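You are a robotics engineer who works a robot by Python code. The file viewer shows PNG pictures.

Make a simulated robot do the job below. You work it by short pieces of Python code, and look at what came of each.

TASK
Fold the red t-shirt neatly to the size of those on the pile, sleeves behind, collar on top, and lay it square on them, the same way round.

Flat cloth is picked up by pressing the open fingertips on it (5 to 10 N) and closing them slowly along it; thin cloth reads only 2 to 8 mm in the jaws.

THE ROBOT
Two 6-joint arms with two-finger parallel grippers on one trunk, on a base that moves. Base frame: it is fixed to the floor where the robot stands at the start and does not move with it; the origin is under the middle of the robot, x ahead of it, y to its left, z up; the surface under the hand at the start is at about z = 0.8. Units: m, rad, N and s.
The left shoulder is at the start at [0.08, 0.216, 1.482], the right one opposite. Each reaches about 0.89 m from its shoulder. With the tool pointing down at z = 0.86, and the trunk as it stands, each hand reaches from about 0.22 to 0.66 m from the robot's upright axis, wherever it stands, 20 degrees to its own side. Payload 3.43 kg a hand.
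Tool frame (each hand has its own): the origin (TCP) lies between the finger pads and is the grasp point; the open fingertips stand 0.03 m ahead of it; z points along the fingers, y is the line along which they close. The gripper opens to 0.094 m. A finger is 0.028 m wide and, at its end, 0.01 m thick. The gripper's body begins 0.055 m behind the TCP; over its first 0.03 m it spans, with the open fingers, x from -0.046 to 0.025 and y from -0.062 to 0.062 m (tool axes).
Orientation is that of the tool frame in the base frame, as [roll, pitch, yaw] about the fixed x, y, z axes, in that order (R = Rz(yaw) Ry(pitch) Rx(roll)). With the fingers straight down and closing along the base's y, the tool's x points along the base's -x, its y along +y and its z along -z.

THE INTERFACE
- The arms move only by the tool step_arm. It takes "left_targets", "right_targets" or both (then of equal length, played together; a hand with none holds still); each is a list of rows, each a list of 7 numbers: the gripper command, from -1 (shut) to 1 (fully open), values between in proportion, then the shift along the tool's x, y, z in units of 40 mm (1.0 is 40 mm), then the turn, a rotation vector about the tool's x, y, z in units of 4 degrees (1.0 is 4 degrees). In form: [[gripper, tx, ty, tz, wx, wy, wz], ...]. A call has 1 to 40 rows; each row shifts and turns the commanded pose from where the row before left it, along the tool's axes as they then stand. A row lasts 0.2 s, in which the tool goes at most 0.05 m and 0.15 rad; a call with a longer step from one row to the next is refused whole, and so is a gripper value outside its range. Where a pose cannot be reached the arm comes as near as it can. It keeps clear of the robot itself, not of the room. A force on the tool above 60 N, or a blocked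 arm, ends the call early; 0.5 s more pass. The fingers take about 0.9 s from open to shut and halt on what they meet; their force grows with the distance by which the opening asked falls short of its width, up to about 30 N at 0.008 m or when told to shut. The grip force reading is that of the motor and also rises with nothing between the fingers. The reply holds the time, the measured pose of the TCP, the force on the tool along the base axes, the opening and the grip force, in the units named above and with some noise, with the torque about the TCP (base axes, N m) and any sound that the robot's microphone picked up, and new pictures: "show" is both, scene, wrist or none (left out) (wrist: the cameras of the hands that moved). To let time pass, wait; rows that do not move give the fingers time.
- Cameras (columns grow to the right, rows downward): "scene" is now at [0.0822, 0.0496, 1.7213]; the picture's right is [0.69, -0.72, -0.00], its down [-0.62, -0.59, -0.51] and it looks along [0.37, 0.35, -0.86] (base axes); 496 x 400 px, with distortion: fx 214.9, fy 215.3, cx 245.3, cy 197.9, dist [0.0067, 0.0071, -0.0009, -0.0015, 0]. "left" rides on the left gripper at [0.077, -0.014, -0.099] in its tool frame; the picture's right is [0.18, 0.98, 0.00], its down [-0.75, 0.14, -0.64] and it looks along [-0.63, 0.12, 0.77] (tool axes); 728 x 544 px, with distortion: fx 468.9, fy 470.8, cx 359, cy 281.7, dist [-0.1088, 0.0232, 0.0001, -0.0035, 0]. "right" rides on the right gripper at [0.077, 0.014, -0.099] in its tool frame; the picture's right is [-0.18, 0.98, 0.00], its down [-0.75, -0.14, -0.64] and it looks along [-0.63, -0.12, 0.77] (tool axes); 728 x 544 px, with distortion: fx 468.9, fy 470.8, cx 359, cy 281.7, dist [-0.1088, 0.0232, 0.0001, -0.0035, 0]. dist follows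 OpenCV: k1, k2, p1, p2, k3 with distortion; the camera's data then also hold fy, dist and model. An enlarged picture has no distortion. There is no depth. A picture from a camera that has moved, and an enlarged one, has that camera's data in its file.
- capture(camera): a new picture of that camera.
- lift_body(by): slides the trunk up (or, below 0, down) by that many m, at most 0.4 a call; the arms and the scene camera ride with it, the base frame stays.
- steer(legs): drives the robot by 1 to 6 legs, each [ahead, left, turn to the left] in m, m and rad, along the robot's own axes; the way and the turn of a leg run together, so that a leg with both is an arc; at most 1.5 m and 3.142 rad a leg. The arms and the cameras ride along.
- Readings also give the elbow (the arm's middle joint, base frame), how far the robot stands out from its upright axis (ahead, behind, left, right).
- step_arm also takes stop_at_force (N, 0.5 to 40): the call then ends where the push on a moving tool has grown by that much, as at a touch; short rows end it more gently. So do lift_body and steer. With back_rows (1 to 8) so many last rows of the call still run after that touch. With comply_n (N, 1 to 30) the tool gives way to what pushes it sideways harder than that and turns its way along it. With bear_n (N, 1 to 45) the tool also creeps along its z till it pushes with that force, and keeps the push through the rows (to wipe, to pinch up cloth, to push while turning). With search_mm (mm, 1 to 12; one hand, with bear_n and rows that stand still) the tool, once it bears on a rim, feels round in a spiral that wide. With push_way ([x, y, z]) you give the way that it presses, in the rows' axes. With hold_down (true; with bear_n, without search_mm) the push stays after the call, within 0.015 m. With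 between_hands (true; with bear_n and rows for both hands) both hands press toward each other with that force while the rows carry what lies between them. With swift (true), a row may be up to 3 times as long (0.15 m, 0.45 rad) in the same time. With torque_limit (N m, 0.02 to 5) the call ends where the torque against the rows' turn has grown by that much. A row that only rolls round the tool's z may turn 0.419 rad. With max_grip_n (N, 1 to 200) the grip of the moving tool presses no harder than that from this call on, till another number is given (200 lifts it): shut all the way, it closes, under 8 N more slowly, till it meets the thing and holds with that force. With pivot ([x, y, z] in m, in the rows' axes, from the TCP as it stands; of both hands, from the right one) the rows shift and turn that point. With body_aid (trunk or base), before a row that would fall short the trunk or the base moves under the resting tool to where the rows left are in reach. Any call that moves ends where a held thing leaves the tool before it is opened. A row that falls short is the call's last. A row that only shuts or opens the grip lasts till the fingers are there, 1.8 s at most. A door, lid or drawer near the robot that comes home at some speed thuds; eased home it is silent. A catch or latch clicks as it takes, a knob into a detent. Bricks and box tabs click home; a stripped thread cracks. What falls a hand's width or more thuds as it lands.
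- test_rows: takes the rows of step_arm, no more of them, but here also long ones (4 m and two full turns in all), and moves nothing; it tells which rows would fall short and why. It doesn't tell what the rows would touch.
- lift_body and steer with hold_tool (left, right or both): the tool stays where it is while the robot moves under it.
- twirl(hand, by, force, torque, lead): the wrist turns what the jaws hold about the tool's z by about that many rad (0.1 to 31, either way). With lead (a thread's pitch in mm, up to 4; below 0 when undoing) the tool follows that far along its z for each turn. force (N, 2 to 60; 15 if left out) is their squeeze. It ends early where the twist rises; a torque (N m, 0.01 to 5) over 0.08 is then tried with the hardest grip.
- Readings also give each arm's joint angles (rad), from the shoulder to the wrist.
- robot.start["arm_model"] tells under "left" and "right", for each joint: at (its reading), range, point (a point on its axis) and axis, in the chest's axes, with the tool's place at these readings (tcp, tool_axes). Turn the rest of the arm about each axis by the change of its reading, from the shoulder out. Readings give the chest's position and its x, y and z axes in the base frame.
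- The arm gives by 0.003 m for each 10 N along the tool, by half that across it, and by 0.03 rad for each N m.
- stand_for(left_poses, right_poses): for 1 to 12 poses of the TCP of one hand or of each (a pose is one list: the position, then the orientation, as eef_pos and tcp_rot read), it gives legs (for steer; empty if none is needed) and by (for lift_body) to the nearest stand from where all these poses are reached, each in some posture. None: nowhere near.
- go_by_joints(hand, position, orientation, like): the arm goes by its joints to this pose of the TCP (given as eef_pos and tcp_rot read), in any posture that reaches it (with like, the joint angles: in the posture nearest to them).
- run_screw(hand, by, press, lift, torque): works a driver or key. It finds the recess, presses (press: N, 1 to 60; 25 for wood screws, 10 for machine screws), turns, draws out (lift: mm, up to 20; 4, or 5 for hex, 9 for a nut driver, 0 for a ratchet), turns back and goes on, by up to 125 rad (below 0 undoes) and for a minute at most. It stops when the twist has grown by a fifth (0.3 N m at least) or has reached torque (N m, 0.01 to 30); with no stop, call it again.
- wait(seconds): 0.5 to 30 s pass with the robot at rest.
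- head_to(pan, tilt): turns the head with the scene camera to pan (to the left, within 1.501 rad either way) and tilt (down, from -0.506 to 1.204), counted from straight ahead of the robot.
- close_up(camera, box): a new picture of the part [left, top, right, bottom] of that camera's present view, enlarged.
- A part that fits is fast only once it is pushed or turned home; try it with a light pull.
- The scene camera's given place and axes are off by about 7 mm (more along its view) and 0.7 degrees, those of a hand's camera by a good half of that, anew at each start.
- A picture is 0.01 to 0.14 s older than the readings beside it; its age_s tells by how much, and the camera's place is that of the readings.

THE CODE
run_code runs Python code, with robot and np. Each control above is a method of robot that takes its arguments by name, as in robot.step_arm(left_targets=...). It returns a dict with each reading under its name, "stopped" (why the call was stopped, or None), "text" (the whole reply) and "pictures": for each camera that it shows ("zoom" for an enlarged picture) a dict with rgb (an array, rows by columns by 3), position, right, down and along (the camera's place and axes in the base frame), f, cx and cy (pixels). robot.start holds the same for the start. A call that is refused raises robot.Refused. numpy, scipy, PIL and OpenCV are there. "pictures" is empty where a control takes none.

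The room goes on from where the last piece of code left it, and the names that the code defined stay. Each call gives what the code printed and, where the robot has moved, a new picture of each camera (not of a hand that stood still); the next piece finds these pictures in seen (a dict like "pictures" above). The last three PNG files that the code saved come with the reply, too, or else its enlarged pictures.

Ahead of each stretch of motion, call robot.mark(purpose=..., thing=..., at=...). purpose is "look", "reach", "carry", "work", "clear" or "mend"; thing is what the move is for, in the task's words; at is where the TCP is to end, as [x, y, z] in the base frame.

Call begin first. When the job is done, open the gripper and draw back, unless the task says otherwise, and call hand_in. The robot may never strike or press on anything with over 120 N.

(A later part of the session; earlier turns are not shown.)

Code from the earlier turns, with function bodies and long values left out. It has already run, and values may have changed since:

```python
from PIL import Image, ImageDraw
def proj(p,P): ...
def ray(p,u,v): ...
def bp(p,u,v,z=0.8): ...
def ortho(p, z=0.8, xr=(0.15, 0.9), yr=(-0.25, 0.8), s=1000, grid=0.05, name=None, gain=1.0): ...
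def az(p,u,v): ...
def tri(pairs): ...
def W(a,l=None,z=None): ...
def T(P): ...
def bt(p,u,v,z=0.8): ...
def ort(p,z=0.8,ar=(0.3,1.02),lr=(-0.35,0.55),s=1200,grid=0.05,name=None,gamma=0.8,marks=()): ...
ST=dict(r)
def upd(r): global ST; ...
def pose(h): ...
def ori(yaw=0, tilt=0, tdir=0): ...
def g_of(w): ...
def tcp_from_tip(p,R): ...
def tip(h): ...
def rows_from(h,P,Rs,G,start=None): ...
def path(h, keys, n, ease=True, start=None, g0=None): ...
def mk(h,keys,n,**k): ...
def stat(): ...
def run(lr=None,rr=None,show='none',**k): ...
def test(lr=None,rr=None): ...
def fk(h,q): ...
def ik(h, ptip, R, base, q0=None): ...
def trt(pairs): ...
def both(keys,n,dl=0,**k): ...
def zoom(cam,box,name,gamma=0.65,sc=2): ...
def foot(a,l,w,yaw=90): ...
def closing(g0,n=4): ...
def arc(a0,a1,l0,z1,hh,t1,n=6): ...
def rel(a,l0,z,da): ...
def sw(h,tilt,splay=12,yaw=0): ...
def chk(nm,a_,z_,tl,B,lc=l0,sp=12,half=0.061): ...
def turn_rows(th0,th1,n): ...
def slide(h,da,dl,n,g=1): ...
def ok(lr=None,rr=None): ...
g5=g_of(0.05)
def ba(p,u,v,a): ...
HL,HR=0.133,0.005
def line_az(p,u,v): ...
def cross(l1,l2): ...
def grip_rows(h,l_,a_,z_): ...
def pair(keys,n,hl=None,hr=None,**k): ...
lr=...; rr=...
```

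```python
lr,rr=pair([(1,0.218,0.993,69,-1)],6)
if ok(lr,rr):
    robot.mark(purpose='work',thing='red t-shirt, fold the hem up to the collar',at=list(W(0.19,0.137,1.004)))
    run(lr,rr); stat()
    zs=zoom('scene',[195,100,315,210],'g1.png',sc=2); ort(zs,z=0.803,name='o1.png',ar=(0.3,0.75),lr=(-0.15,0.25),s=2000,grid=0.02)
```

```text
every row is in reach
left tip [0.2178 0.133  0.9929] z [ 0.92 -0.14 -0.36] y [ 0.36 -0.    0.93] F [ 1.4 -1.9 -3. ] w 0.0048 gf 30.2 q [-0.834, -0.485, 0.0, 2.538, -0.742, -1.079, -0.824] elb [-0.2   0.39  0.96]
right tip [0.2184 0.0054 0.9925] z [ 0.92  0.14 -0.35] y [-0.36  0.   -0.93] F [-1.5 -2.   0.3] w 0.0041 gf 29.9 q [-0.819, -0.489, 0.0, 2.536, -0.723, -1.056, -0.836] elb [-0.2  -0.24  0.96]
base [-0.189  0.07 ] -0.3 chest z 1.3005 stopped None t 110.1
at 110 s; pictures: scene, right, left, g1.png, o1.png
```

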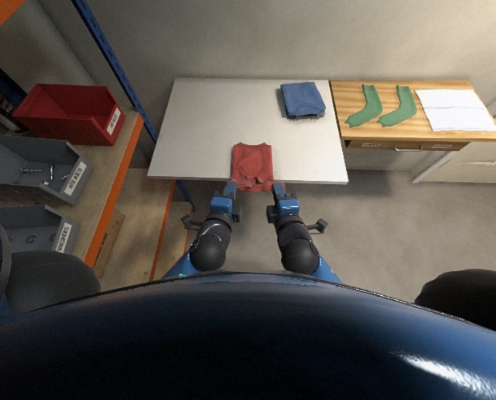

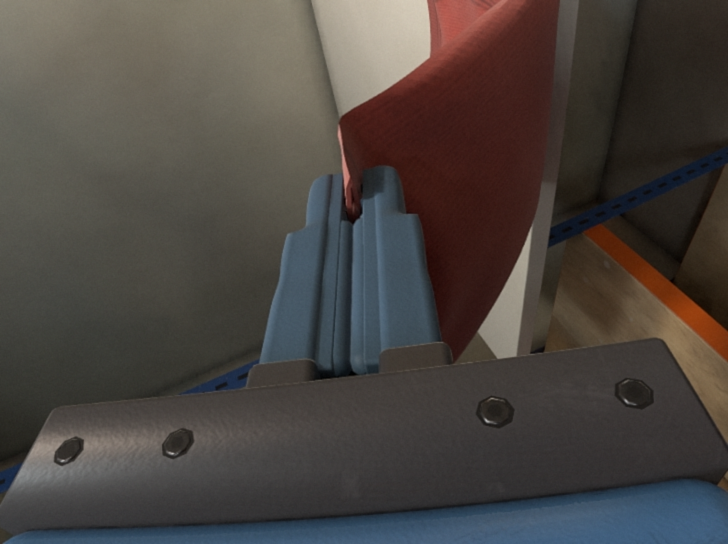

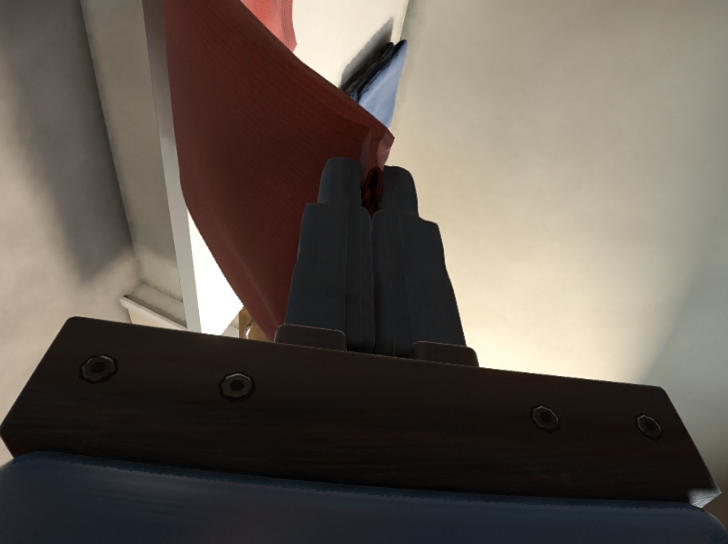

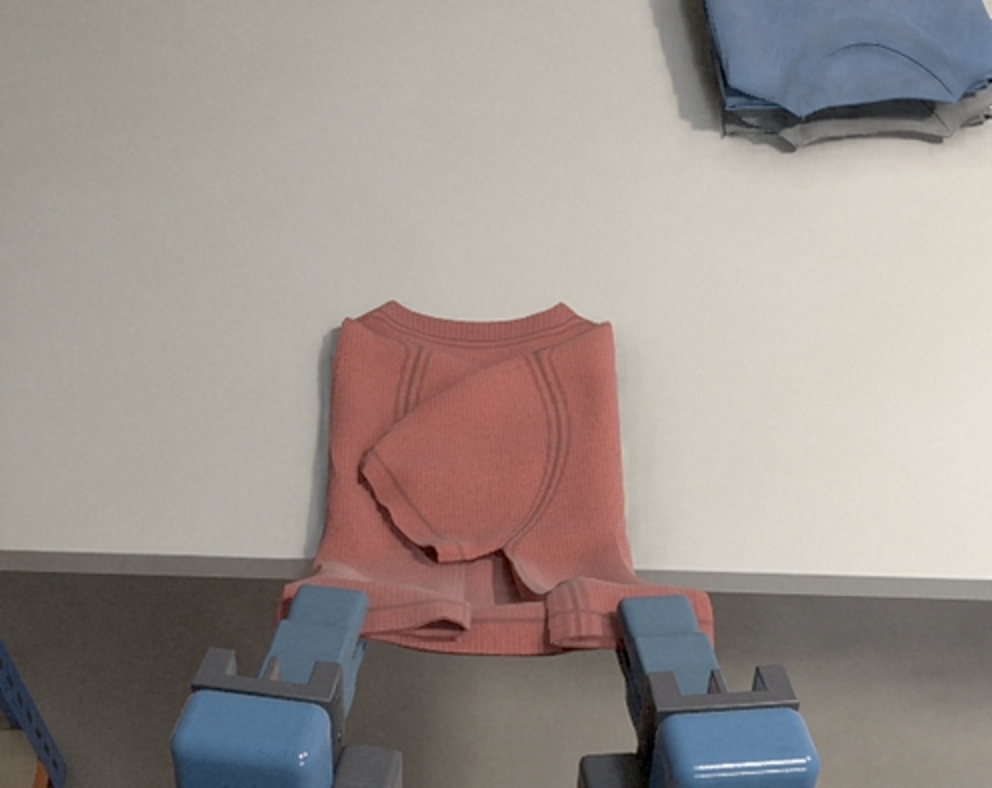

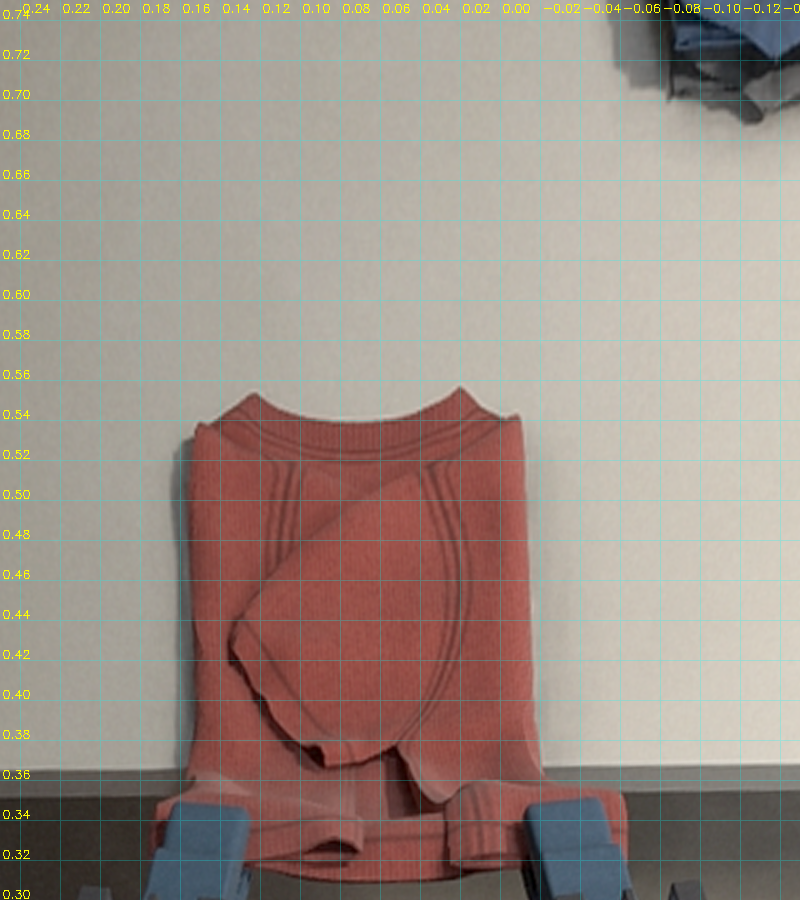

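```python
ks=[(0.19,0.29,0.002,1.01,54),(0.34,0.345,0.004,0.995,42),(0.62,0.43,0.006,0.93,24),(0.86,0.495,0.006,0.865,12),(1,0.523,0.006,0.826,8)]
lr=mk('left',[(s,[a,HL+d,z],sw('left',t,8),-1) for s,a,d,z,t in ks],30); rr=mk('right',[(s,[a,HR+d,z],sw('right',t,8),-1) for s,a,d,z,t in ks],30)
if ok(lr,rr):
    robot.mark(purpose='work',thing='red t-shirt, fold the hem up to the collar',at=list(W(0.519,0.143,0.856)))
    run(lr,rr); stat()
    zs=zoom('scene',[195,100,315,210],'g1.png',sc=2); ort(zs,z=0.815,name='o1.png',ar=(0.28,0.7),lr=(-0.15,0.25),s=2000,grid=0.02)
```

```text
every row is in reach
left tip [0.5235 0.1392 0.8257] z [ 0.14 -0.14 -0.98] y [0.99 0.   0.14] F [ 0.3 -1.6  0.4] w 0.0048 gf 30.1 q [-0.182, 0.824, 0.0, 0.785, 0.115, -1.447, -1.396] elb [0.18 0.23 1.08]
right tip [0.5235 0.0109 0.8261] z [ 0.14  0.14 -0.98] y [-0.99  0.01 -0.14] F [-1.3 -0.7  1.3] w 0.0041 gf 29.9 q [-0.208, 0.84, 0.0, 0.754, 0.11, -1.428, -1.379] elb [ 0.18 -0.09  1.09]
base [-0.189  0.07 ] -0.3 chest z 1.3005 stopped None t 116.7
at 117 s; pictures: scene, right, left, g1.png, o1.png
```

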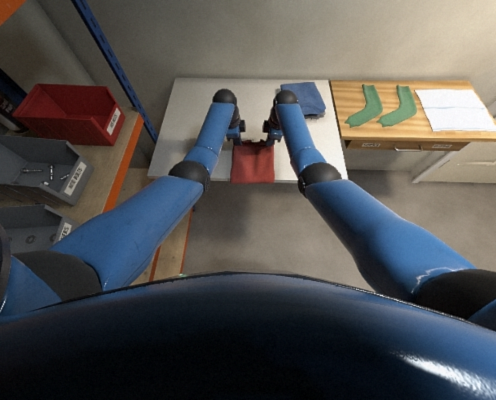

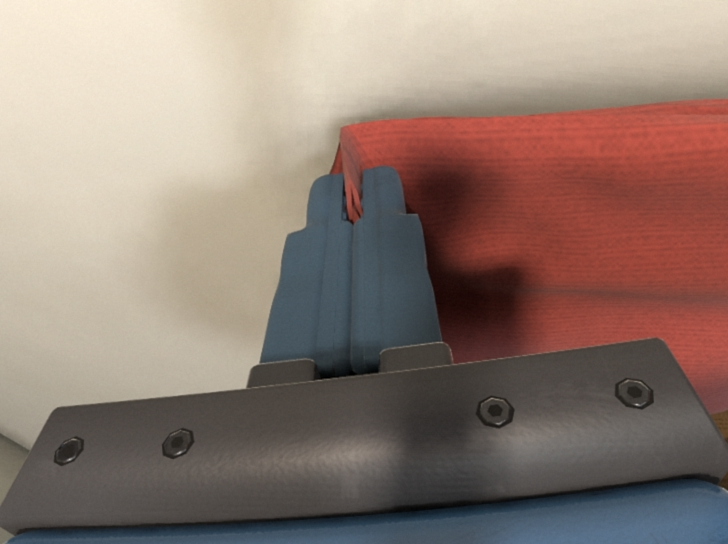

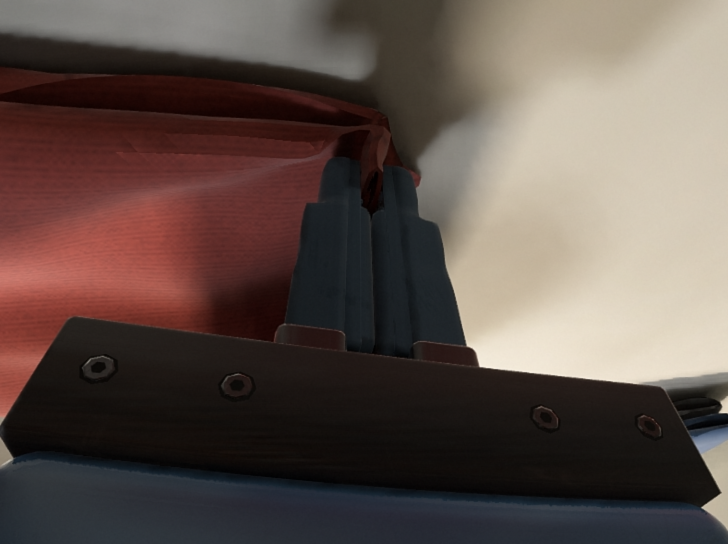

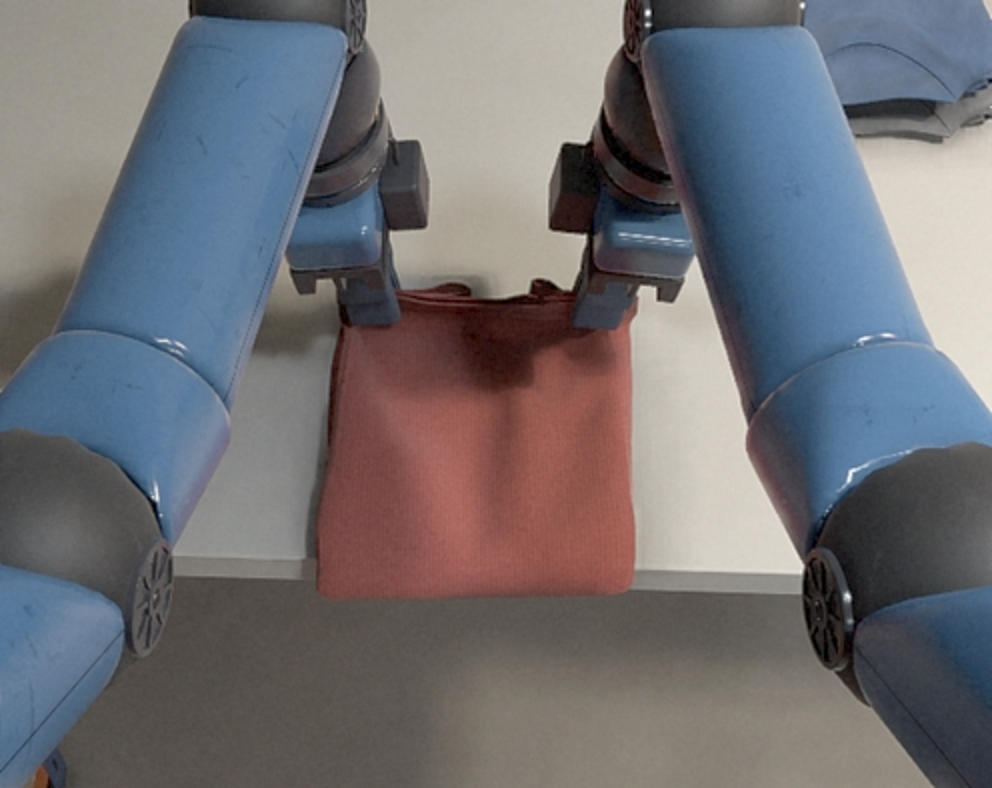

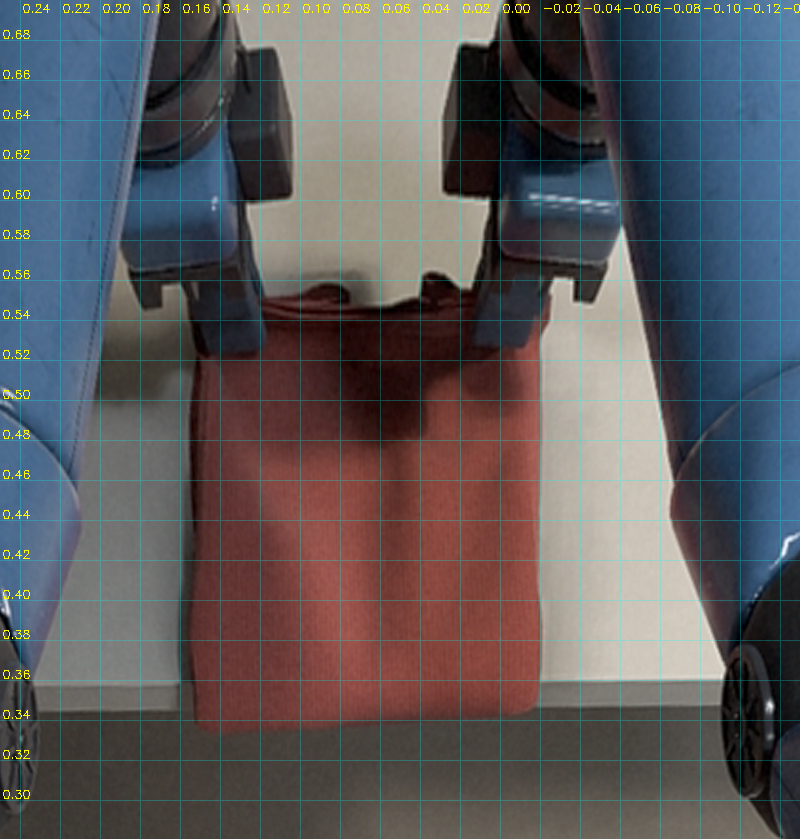

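```python
lr=mk('left',[(1,[0.5155,0.140,0.826],sw('left',6,8),-1)],4); rr=mk('right',[(1,[0.509,0.012,0.826],sw('right',6,8),-1)],4)
if ok(lr,rr):
    robot.mark(purpose='work',thing='red t-shirt, square the half fold',at=list(W(0.512,0.144,0.856)))
    run(lr,rr); stat()
    zs=zoom('scene',[195,100,315,210],'g1.png',sc=2); ort(zs,z=0.815,name='o1.png',ar=(0.28,0.7),lr=(-0.15,0.25),s=2000,grid=0.02)
```

```text
every row is in reach
left tip [0.5155 0.1402 0.8262] z [ 0.1  -0.14 -0.99] y [0.99 0.   0.11] F [ 2.1 -1.2  1.3] w 0.0048 gf 29.9 q [-0.183, 0.82, 0.0, 0.794, 0.115, -1.487, -1.391] elb [0.18 0.23 1.08]
right tip [0.5094 0.0113 0.8261] z [ 0.1   0.14 -0.98] y [-0.99 -0.   -0.11] F [-0.4 -0.5  1.5] w 0.0041 gf 29.9 q [-0.211, 0.813, 0.0, 0.808, 0.115, -1.492, -1.375] elb [ 0.17 -0.09  1.08]
base [-0.189  0.07 ] -0.3 chest z 1.3005 stopped None t 118.0
at 118 s; pictures: scene, right, left, g1.png, o1.png
```

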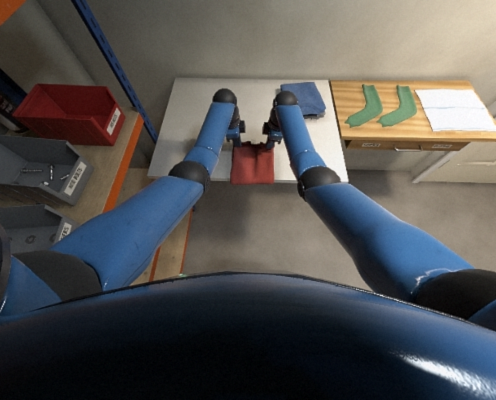

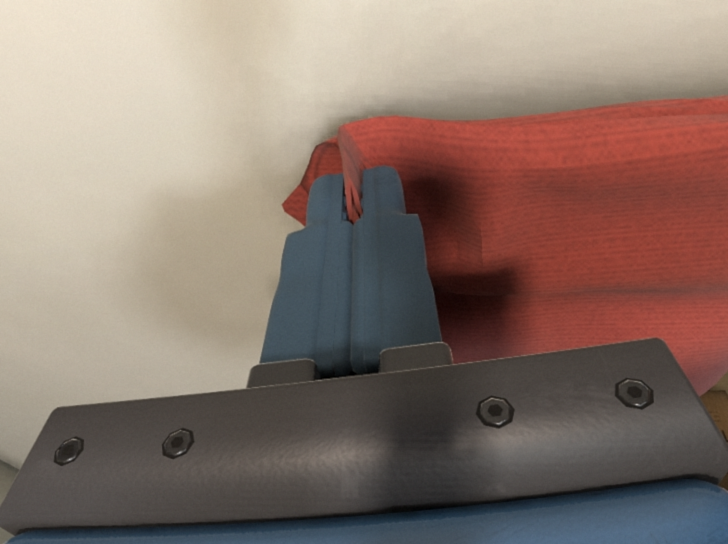

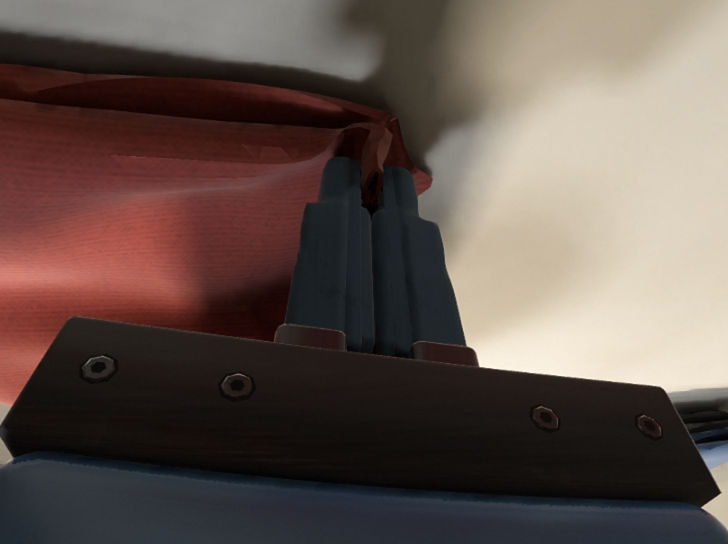

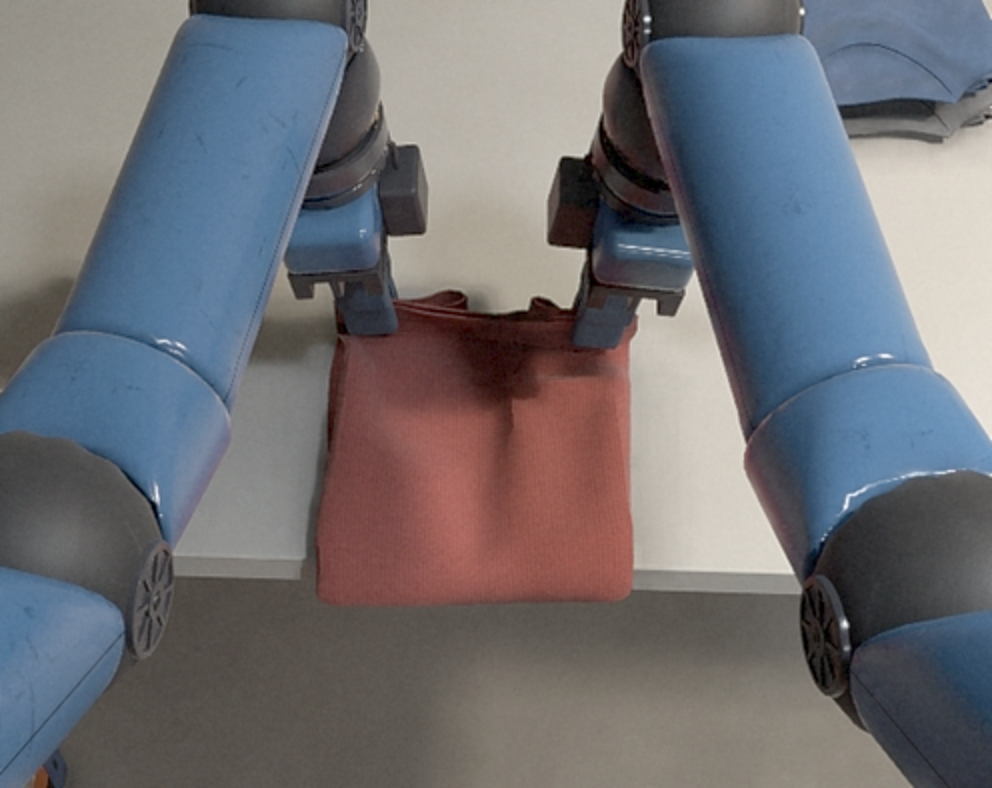

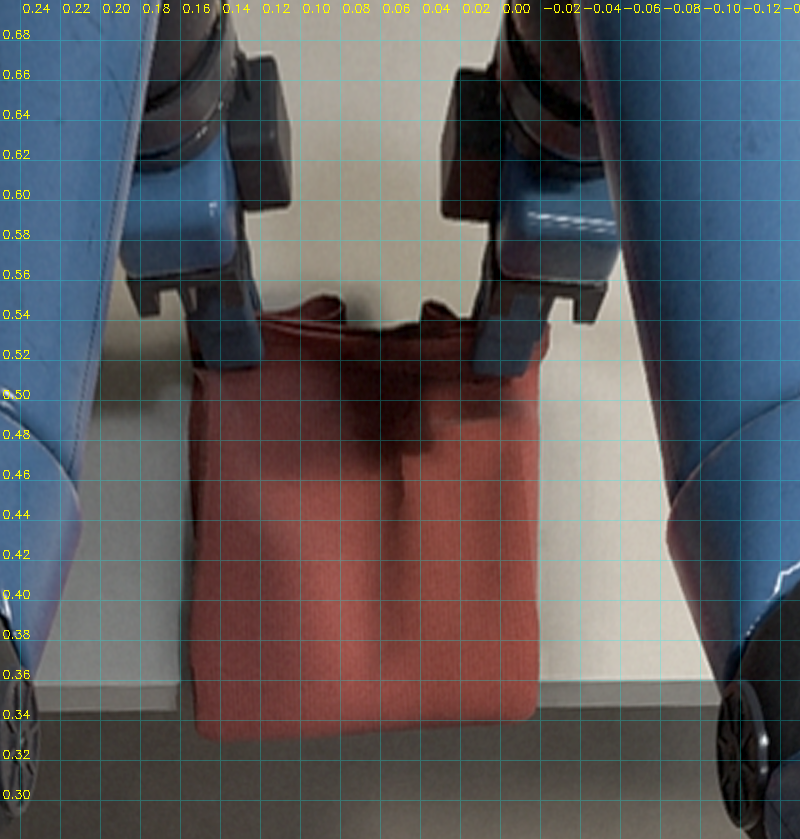

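```python
g6=g_of(0.02)
def relk(h,a,l): return [(0.45,[a+0.034,l,0.824],sw(h,13,8),g6),(0.7,[a+0.042,l,0.845],sw(h,18,8),g_of(0.03)),(1,[a+0.02,l,0.89],sw(h,28,8),g_of(0.045))]
o=[[g6,0,0,0,0,0,0]]
lr=o+mk('left',relk('left',0.5155,0.140),14,g0=g6); rr=o+mk('right',relk('right',0.5094,0.0113),14,g0=g6)
if ok(lr,rr):
    robot.mark(purpose='clear',thing='red t-shirt, hem',at=list(W(0.52,0.144,0.916)))
    run(lr,rr); stat()
    zs=zoom('scene',[195,100,315,210],'g1.png',sc=2); ort(zs,z=0.815,name='o1.png',ar=(0.28,0.7),lr=(-0.15,0.25),s=2000,grid=0.02)
```

```text
every row is in reach
left tip [0.5349 0.1397 0.8905] z [ 0.46 -0.13 -0.88] y [ 0.88 -0.    0.47] F [ 1.3 -2.2 -2.1] w 0.0448 gf 0.2 q [-0.206, 0.6, 0.0, 1.321, 0.035, -1.421, -1.389] elb [0.12 0.24 1.02]
right tip [0.5287 0.0113 0.8901] z [ 0.46  0.14 -0.88] y [-0.89 -0.   -0.46] F [-0.1  0.4 -1.1] w 0.0452 gf 0.2 q [-0.234, 0.595, 0.0, 1.328, 0.031, -1.422, -1.375] elb [ 0.12 -0.09  1.02]
base [-0.189  0.07 ] -0.3 chest z 1.3005 stopped None t 122.0
at 122 s; pictures: scene, right, left, g1.png, o1.png
```

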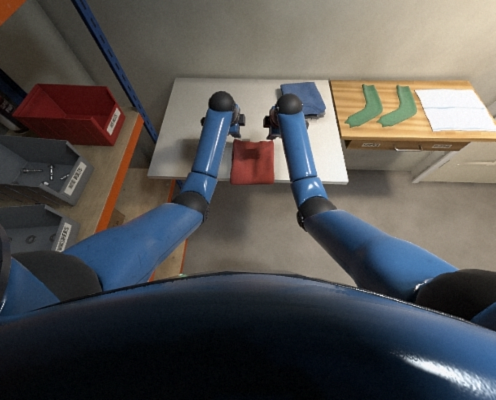

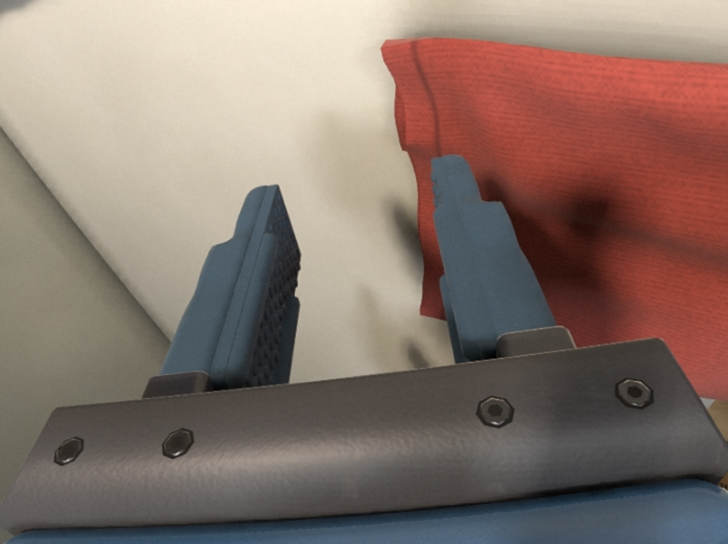

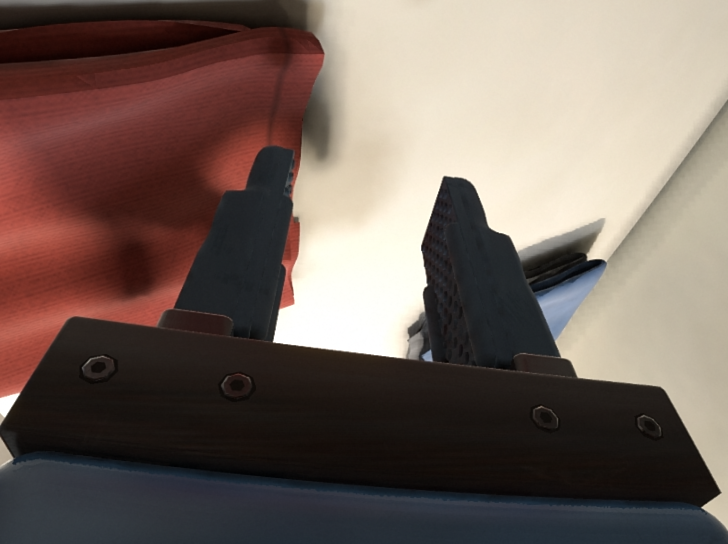

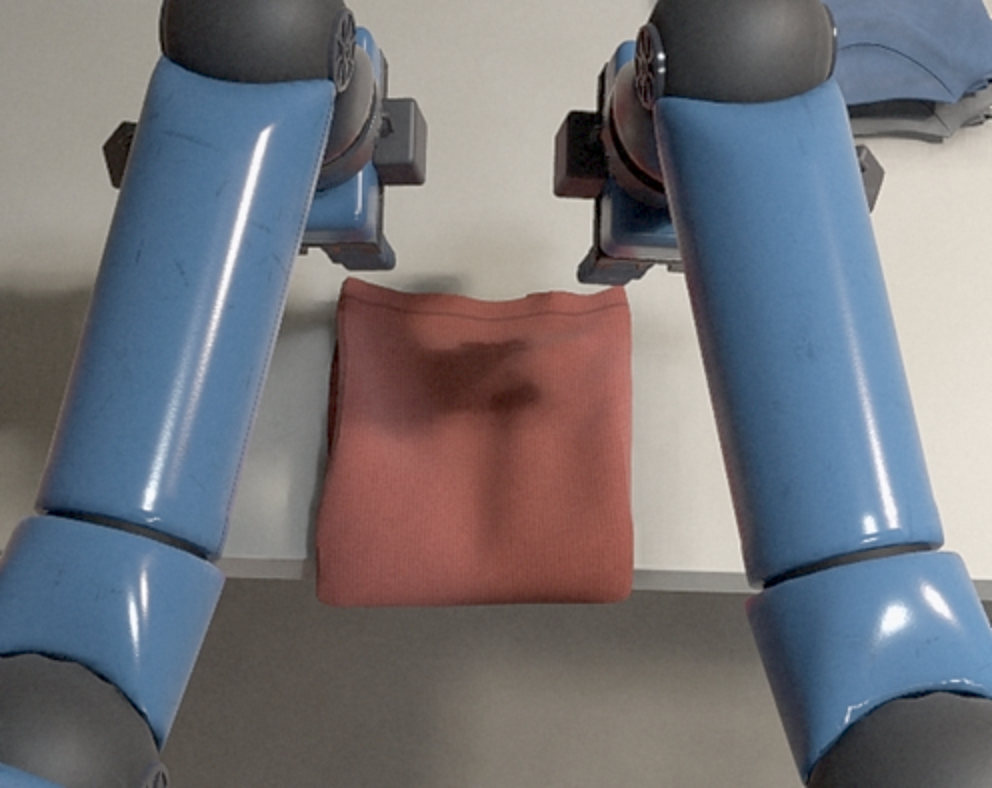

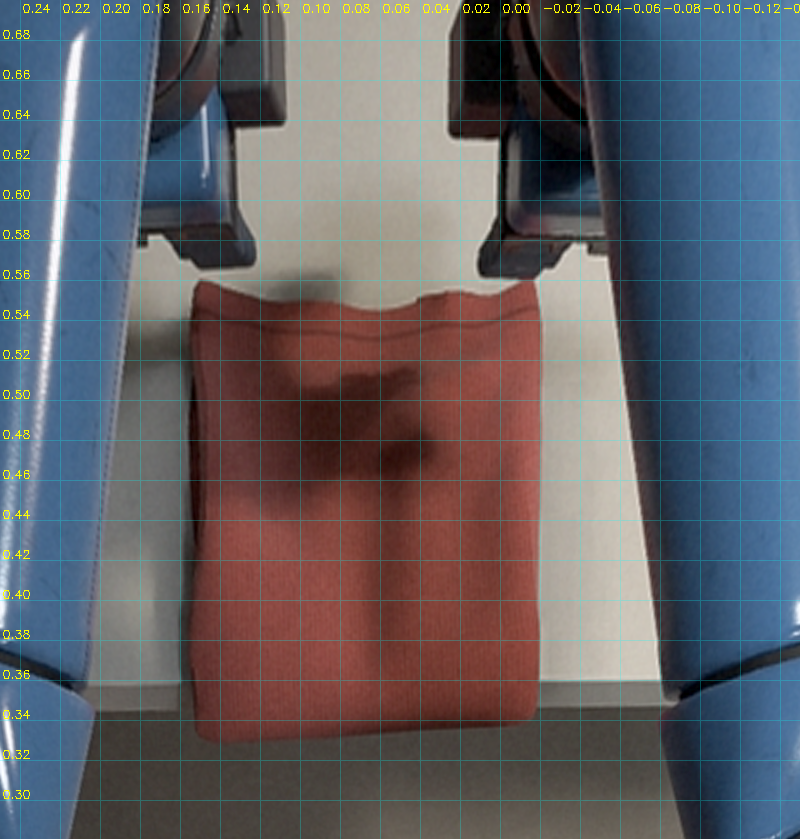

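```python
HL,HR=0.135,0.014; g7=g_of(0.06)
lr,rr=pair([(0.45,0.385,0.895,54,g7),(0.75,0.305,0.87,72,g7),(1,0.297,0.83,79,g7)],20)
if ok(lr,rr):
    robot.mark(purpose='reach',thing='red t-shirt, half crease',at=list(W(0.268,0.139,0.836)))
    run(lr,rr); stat(); P15=dict(seen)
    Z15=zoom('scene',[195,100,315,210],'g1.png',sc=2); ort(Z15,z=0.815,name='o1.png',ar=(0.28,0.7),lr=(-0.15,0.25),s=2000,grid=0.02)
```

```text
every row is in reach
left tip [0.2976 0.1345 0.8283] z [ 0.97 -0.14 -0.19] y [0.19 0.   0.98] F [ 0.7 -1.7 -0.3] w 0.0608 gf 0.0 q [-0.585, -0.372, 0.0, 1.813, -1.407, -0.442, -0.061] elb [-0.19  0.34  0.95]
right tip [0.2978 0.0142 0.8288] z [ 0.97  0.14 -0.19] y [-0.19  0.   -0.98] F [-0.5 -2.7  2.4] w 0.0602 gf 0.0 q [-0.618, -0.356, 0.0, 1.806, -1.391, -0.468, -0.077] elb [-0.18 -0.2   0.95]
base [-0.189  0.07 ] -0.3 chest z 1.3005 stopped None t 126.4
at 126 s; pictures: scene, right, left, g1.png, o1.png
```

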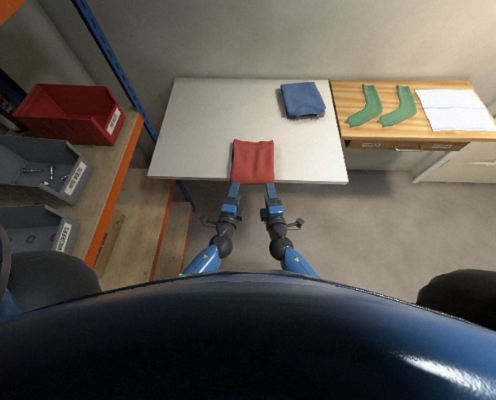

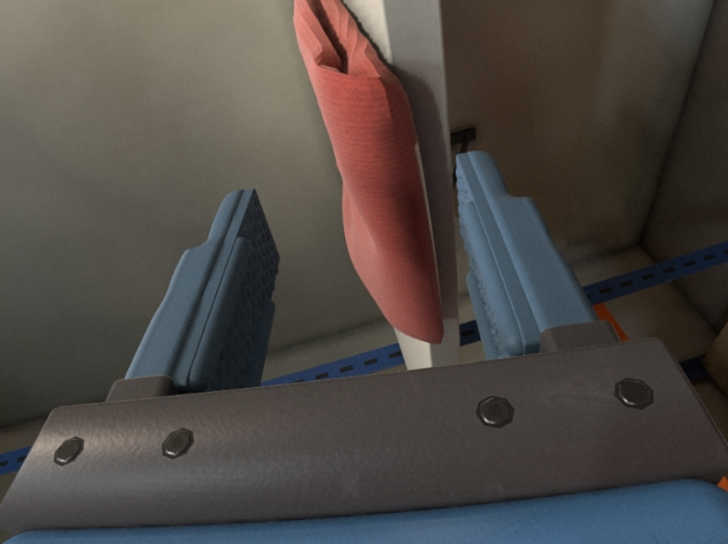

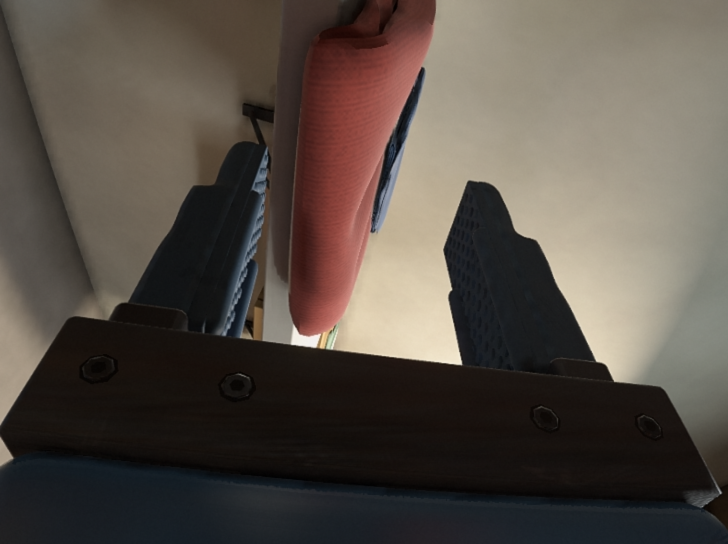

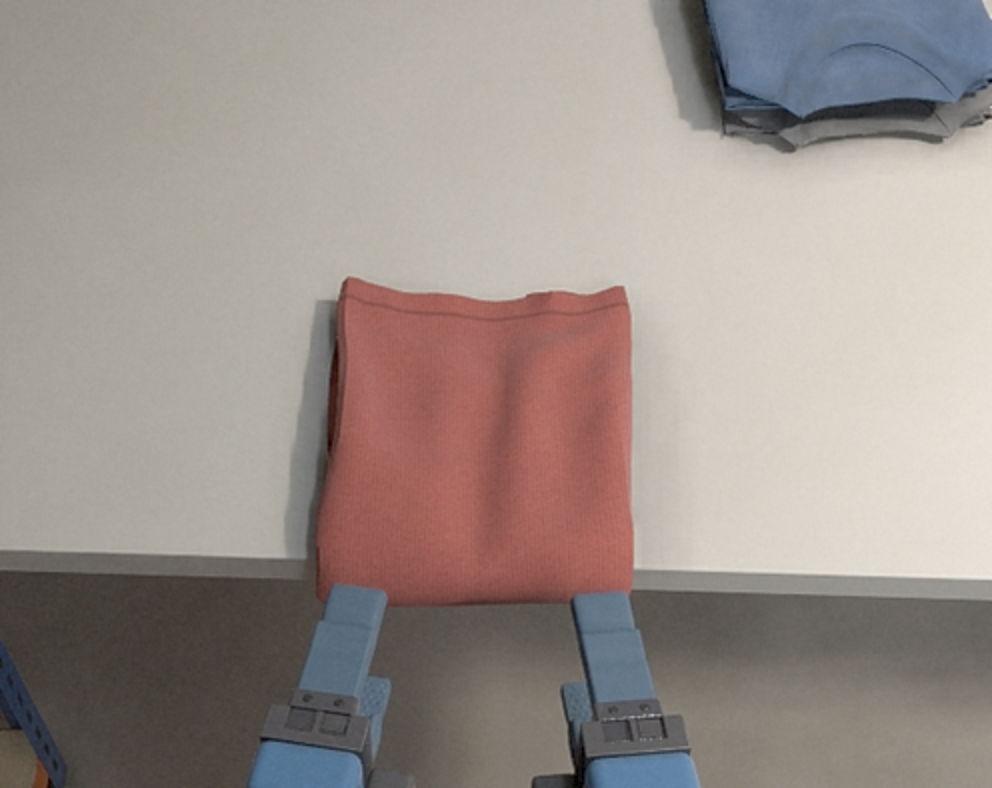

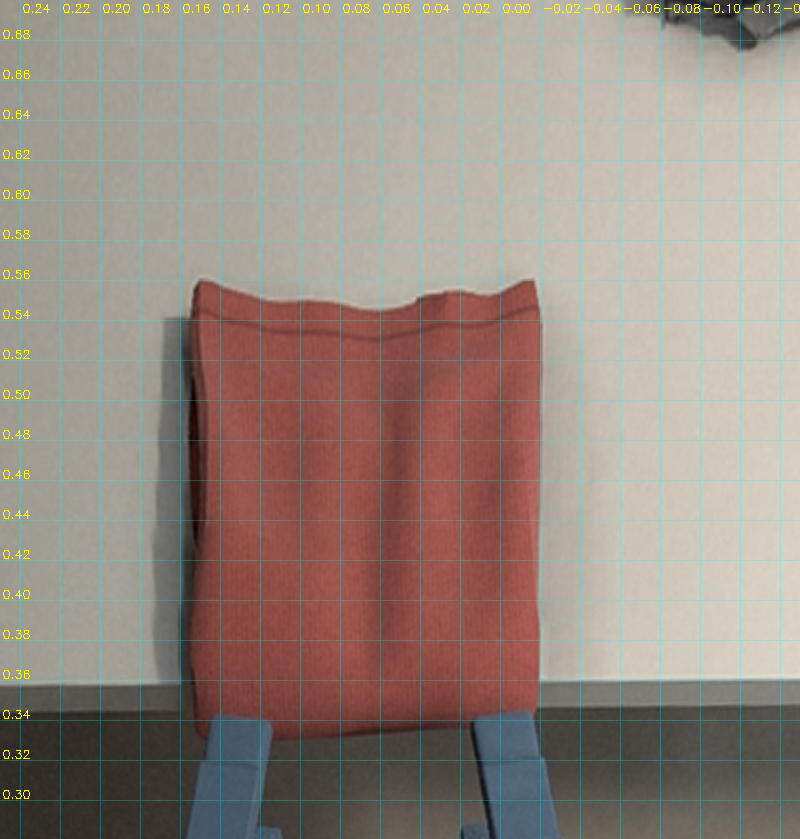

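```python
for a_ in (0.33,0.34):
    print(a_,'L low',ba(P15['left'],306,70,a_),'L top',ba(P15['left'],420,60,a_+0.02),'L nose',ba(P15['left'],345,45,a_),'L far end',ba(P15['left'],305,335,a_))
    print(a_,'R low',ba(P15['right'],408,110,a_),'R top',ba(P15['right'],315,90,a_+0.02),'R nose',ba(P15['right'],375,80,a_),'R far end',ba(P15['right'],435,343,a_))
print('left end',trt([(P15['left'],335,43),(P15['right'],432,342)]),'right end',trt([(P15['left'],308,334),(P15['right'],378,80)]))
```

```text
0.33 L low [0.33   0.3807 1.2931] L top [0.35   0.3045 1.1412] L nose [0.33   0.3409 1.2414] L far end [0.33   0.6247 1.2312]
0.33 R low [ 0.33   -0.2478  1.2643] R top [ 0.35   -0.1664  1.1372] R nose [ 0.33   -0.206   1.2244] R far end [ 0.33   -0.5388  1.2655]
0.34 L low [0.34   0.3701 1.2711] L top [0.36   0.2985 1.1283] L nose [0.34   0.3332 1.2231] L far end [0.34   0.5965 1.2137]
0.34 R low [ 0.34   -0.2353  1.2432] R top [ 0.36   -0.1589  1.1238] R nose [ 0.34   -0.1966  1.2063] R far end [ 0.34   -0.5041  1.2443]
left end (array([0.5415, 0.1707, 0.8352]), [array([-16.8,  -2.8]), array([-9.1,  1.2])]) right end (array([ 0.5495, -0.0046,  0.8377]), [array([-9.6, -1.3]), array([-15.4,   3.2])])
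at 126 s; pictures: none, as the robot has not moved
```

```python
P15=dict(seen)
for a_ in (0.33,0.34):
    print(a_,'L low',ba(P15['left'],306,70,a_),'L top',ba(P15['left'],420,60,a_+0.02),'L nose',ba(P15['left'],345,45,a_),'L far end',ba(P15['left'],305,335,a_))
    print(a_,'R low',ba(P15['right'],408,110,a_),'R top',ba(P15['right'],315,90,a_+0.02),'R nose',ba(P15['right'],375,80,a_),'R far end',ba(P15['right'],435,343,a_))
print('left end',trt([(P15['left'],335,43),(P15['right'],432,342)]),'right end',trt([(P15['left'],308,334),(P15['right'],378,80)]))
```

```text
0.33 L low [0.33  0.16  0.799] L top [0.35   0.1659 0.8343] L nose [0.33   0.1715 0.8105] L far end [0.33   0.0143 0.8143]
0.33 R low [0.33   0.0026 0.8016] R top [ 0.35   -0.0047  0.8311] R nose [ 0.33   -0.0114  0.8115] R far end [0.33   0.1494 0.8021]
0.34 L low [0.34   0.1553 0.7965] L top [0.36   0.1621 0.8342] L nose [0.34   0.1676 0.8088] L far end [ 3.400e-01 -1.000e-04  8.129e-01]
0.34 R low [0.34   0.0081 0.7993] R top [ 3.600e-01 -3.000e-04  8.308e-01] R nose [ 0.34   -0.0068  0.8098] R far end [0.34   0.1647 0.7998]
left end (array([0.3426, 0.1662, 0.8029]), [array([-5.3, -0.9]), array([-2.9,  0.4])]) right end (array([ 0.344 , -0.0048,  0.811 ]), [array([-4.8, -0.7]), array([-7.9,  1.7])])
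at 126 s; pictures: none, as the robot has not moved
```

```python
HL,HR=0.141,0.018
lr,rr=pair([(0.4,0.315,0.816,82,g7),(1,0.3585,0.812,82,g7)],9)
if ok(lr,rr):
    robot.mark(purpose='reach',thing='red t-shirt, half crease',at=list(W(0.33,0.145,0.816)))
    r=run(lr,rr,show='wrist'); stat()
    Image.fromarray(np.hstack([r['pictures']['left']['rgb'],r['pictures']['right']['rgb']])).save('g1.png')
    robot.mark(purpose='work',thing='red t-shirt, grip the half crease',at=list(W(0.33,0.145,0.81)))
    lr,rr=pair([(1,0.359,0.8055,82,g_of(0.025))],5,ease=False)
    sh=[[-1,0,0,0,0,0,0]]*2
    run(lr+sh,rr+sh); stat()
    zs=zoom('scene',[195,100,315,210],'g2.png',sc=2)
```

```text
every row is in reach
left tip [0.3587 0.1416 0.8125] z [ 0.98 -0.13 -0.14] y [ 0.14 -0.    0.99] F [-0.1 -2.9 -2.3] w 0.0608 gf 0.1 q [-0.442, -0.223, 0.0, 1.611, -1.688, -0.311, 0.182] elb [-0.15  0.31  0.94]
right tip [0.3585 0.0177 0.8124] z [ 0.98  0.14 -0.14] y [-0.14 -0.   -0.99] F [-0.8 -1.8 -0.6] w 0.0602 gf 0.1 q [-0.504, -0.197, 0.0, 1.587, -1.67, -0.354, 0.175] elb [-0.14 -0.16  0.94]
base [-0.189  0.07 ] -0.3 chest z 1.3005 stopped None t 128.4
left tip [0.3592 0.1405 0.8054] z [ 0.98 -0.14 -0.14] y [0.14 0.   0.99] F [ 0.6 -2.  -0.8] w 0.0088 gf 13.6 q [-0.438, -0.215, 0.0, 1.58, -1.778, -0.302, 0.283] elb [-0.15  0.3   0.94]
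right tip [0.3584 0.0179 0.8063] z [ 0.98  0.14 -0.14] y [-0.14 -0.   -0.99] F [-1.2 -1.9  2. ] w 0.0088 gf 15.9 q [-0.504, -0.192, 0.0, 1.566, -1.703, -0.356, 0.213] elb [-0.14 -0.16  0.94]
base [-0.189  0.07 ] -0.3 chest z 1.3005 stopped None t 135.0
at 135 s; pictures: scene, right, left, g1.png, g2.png
```

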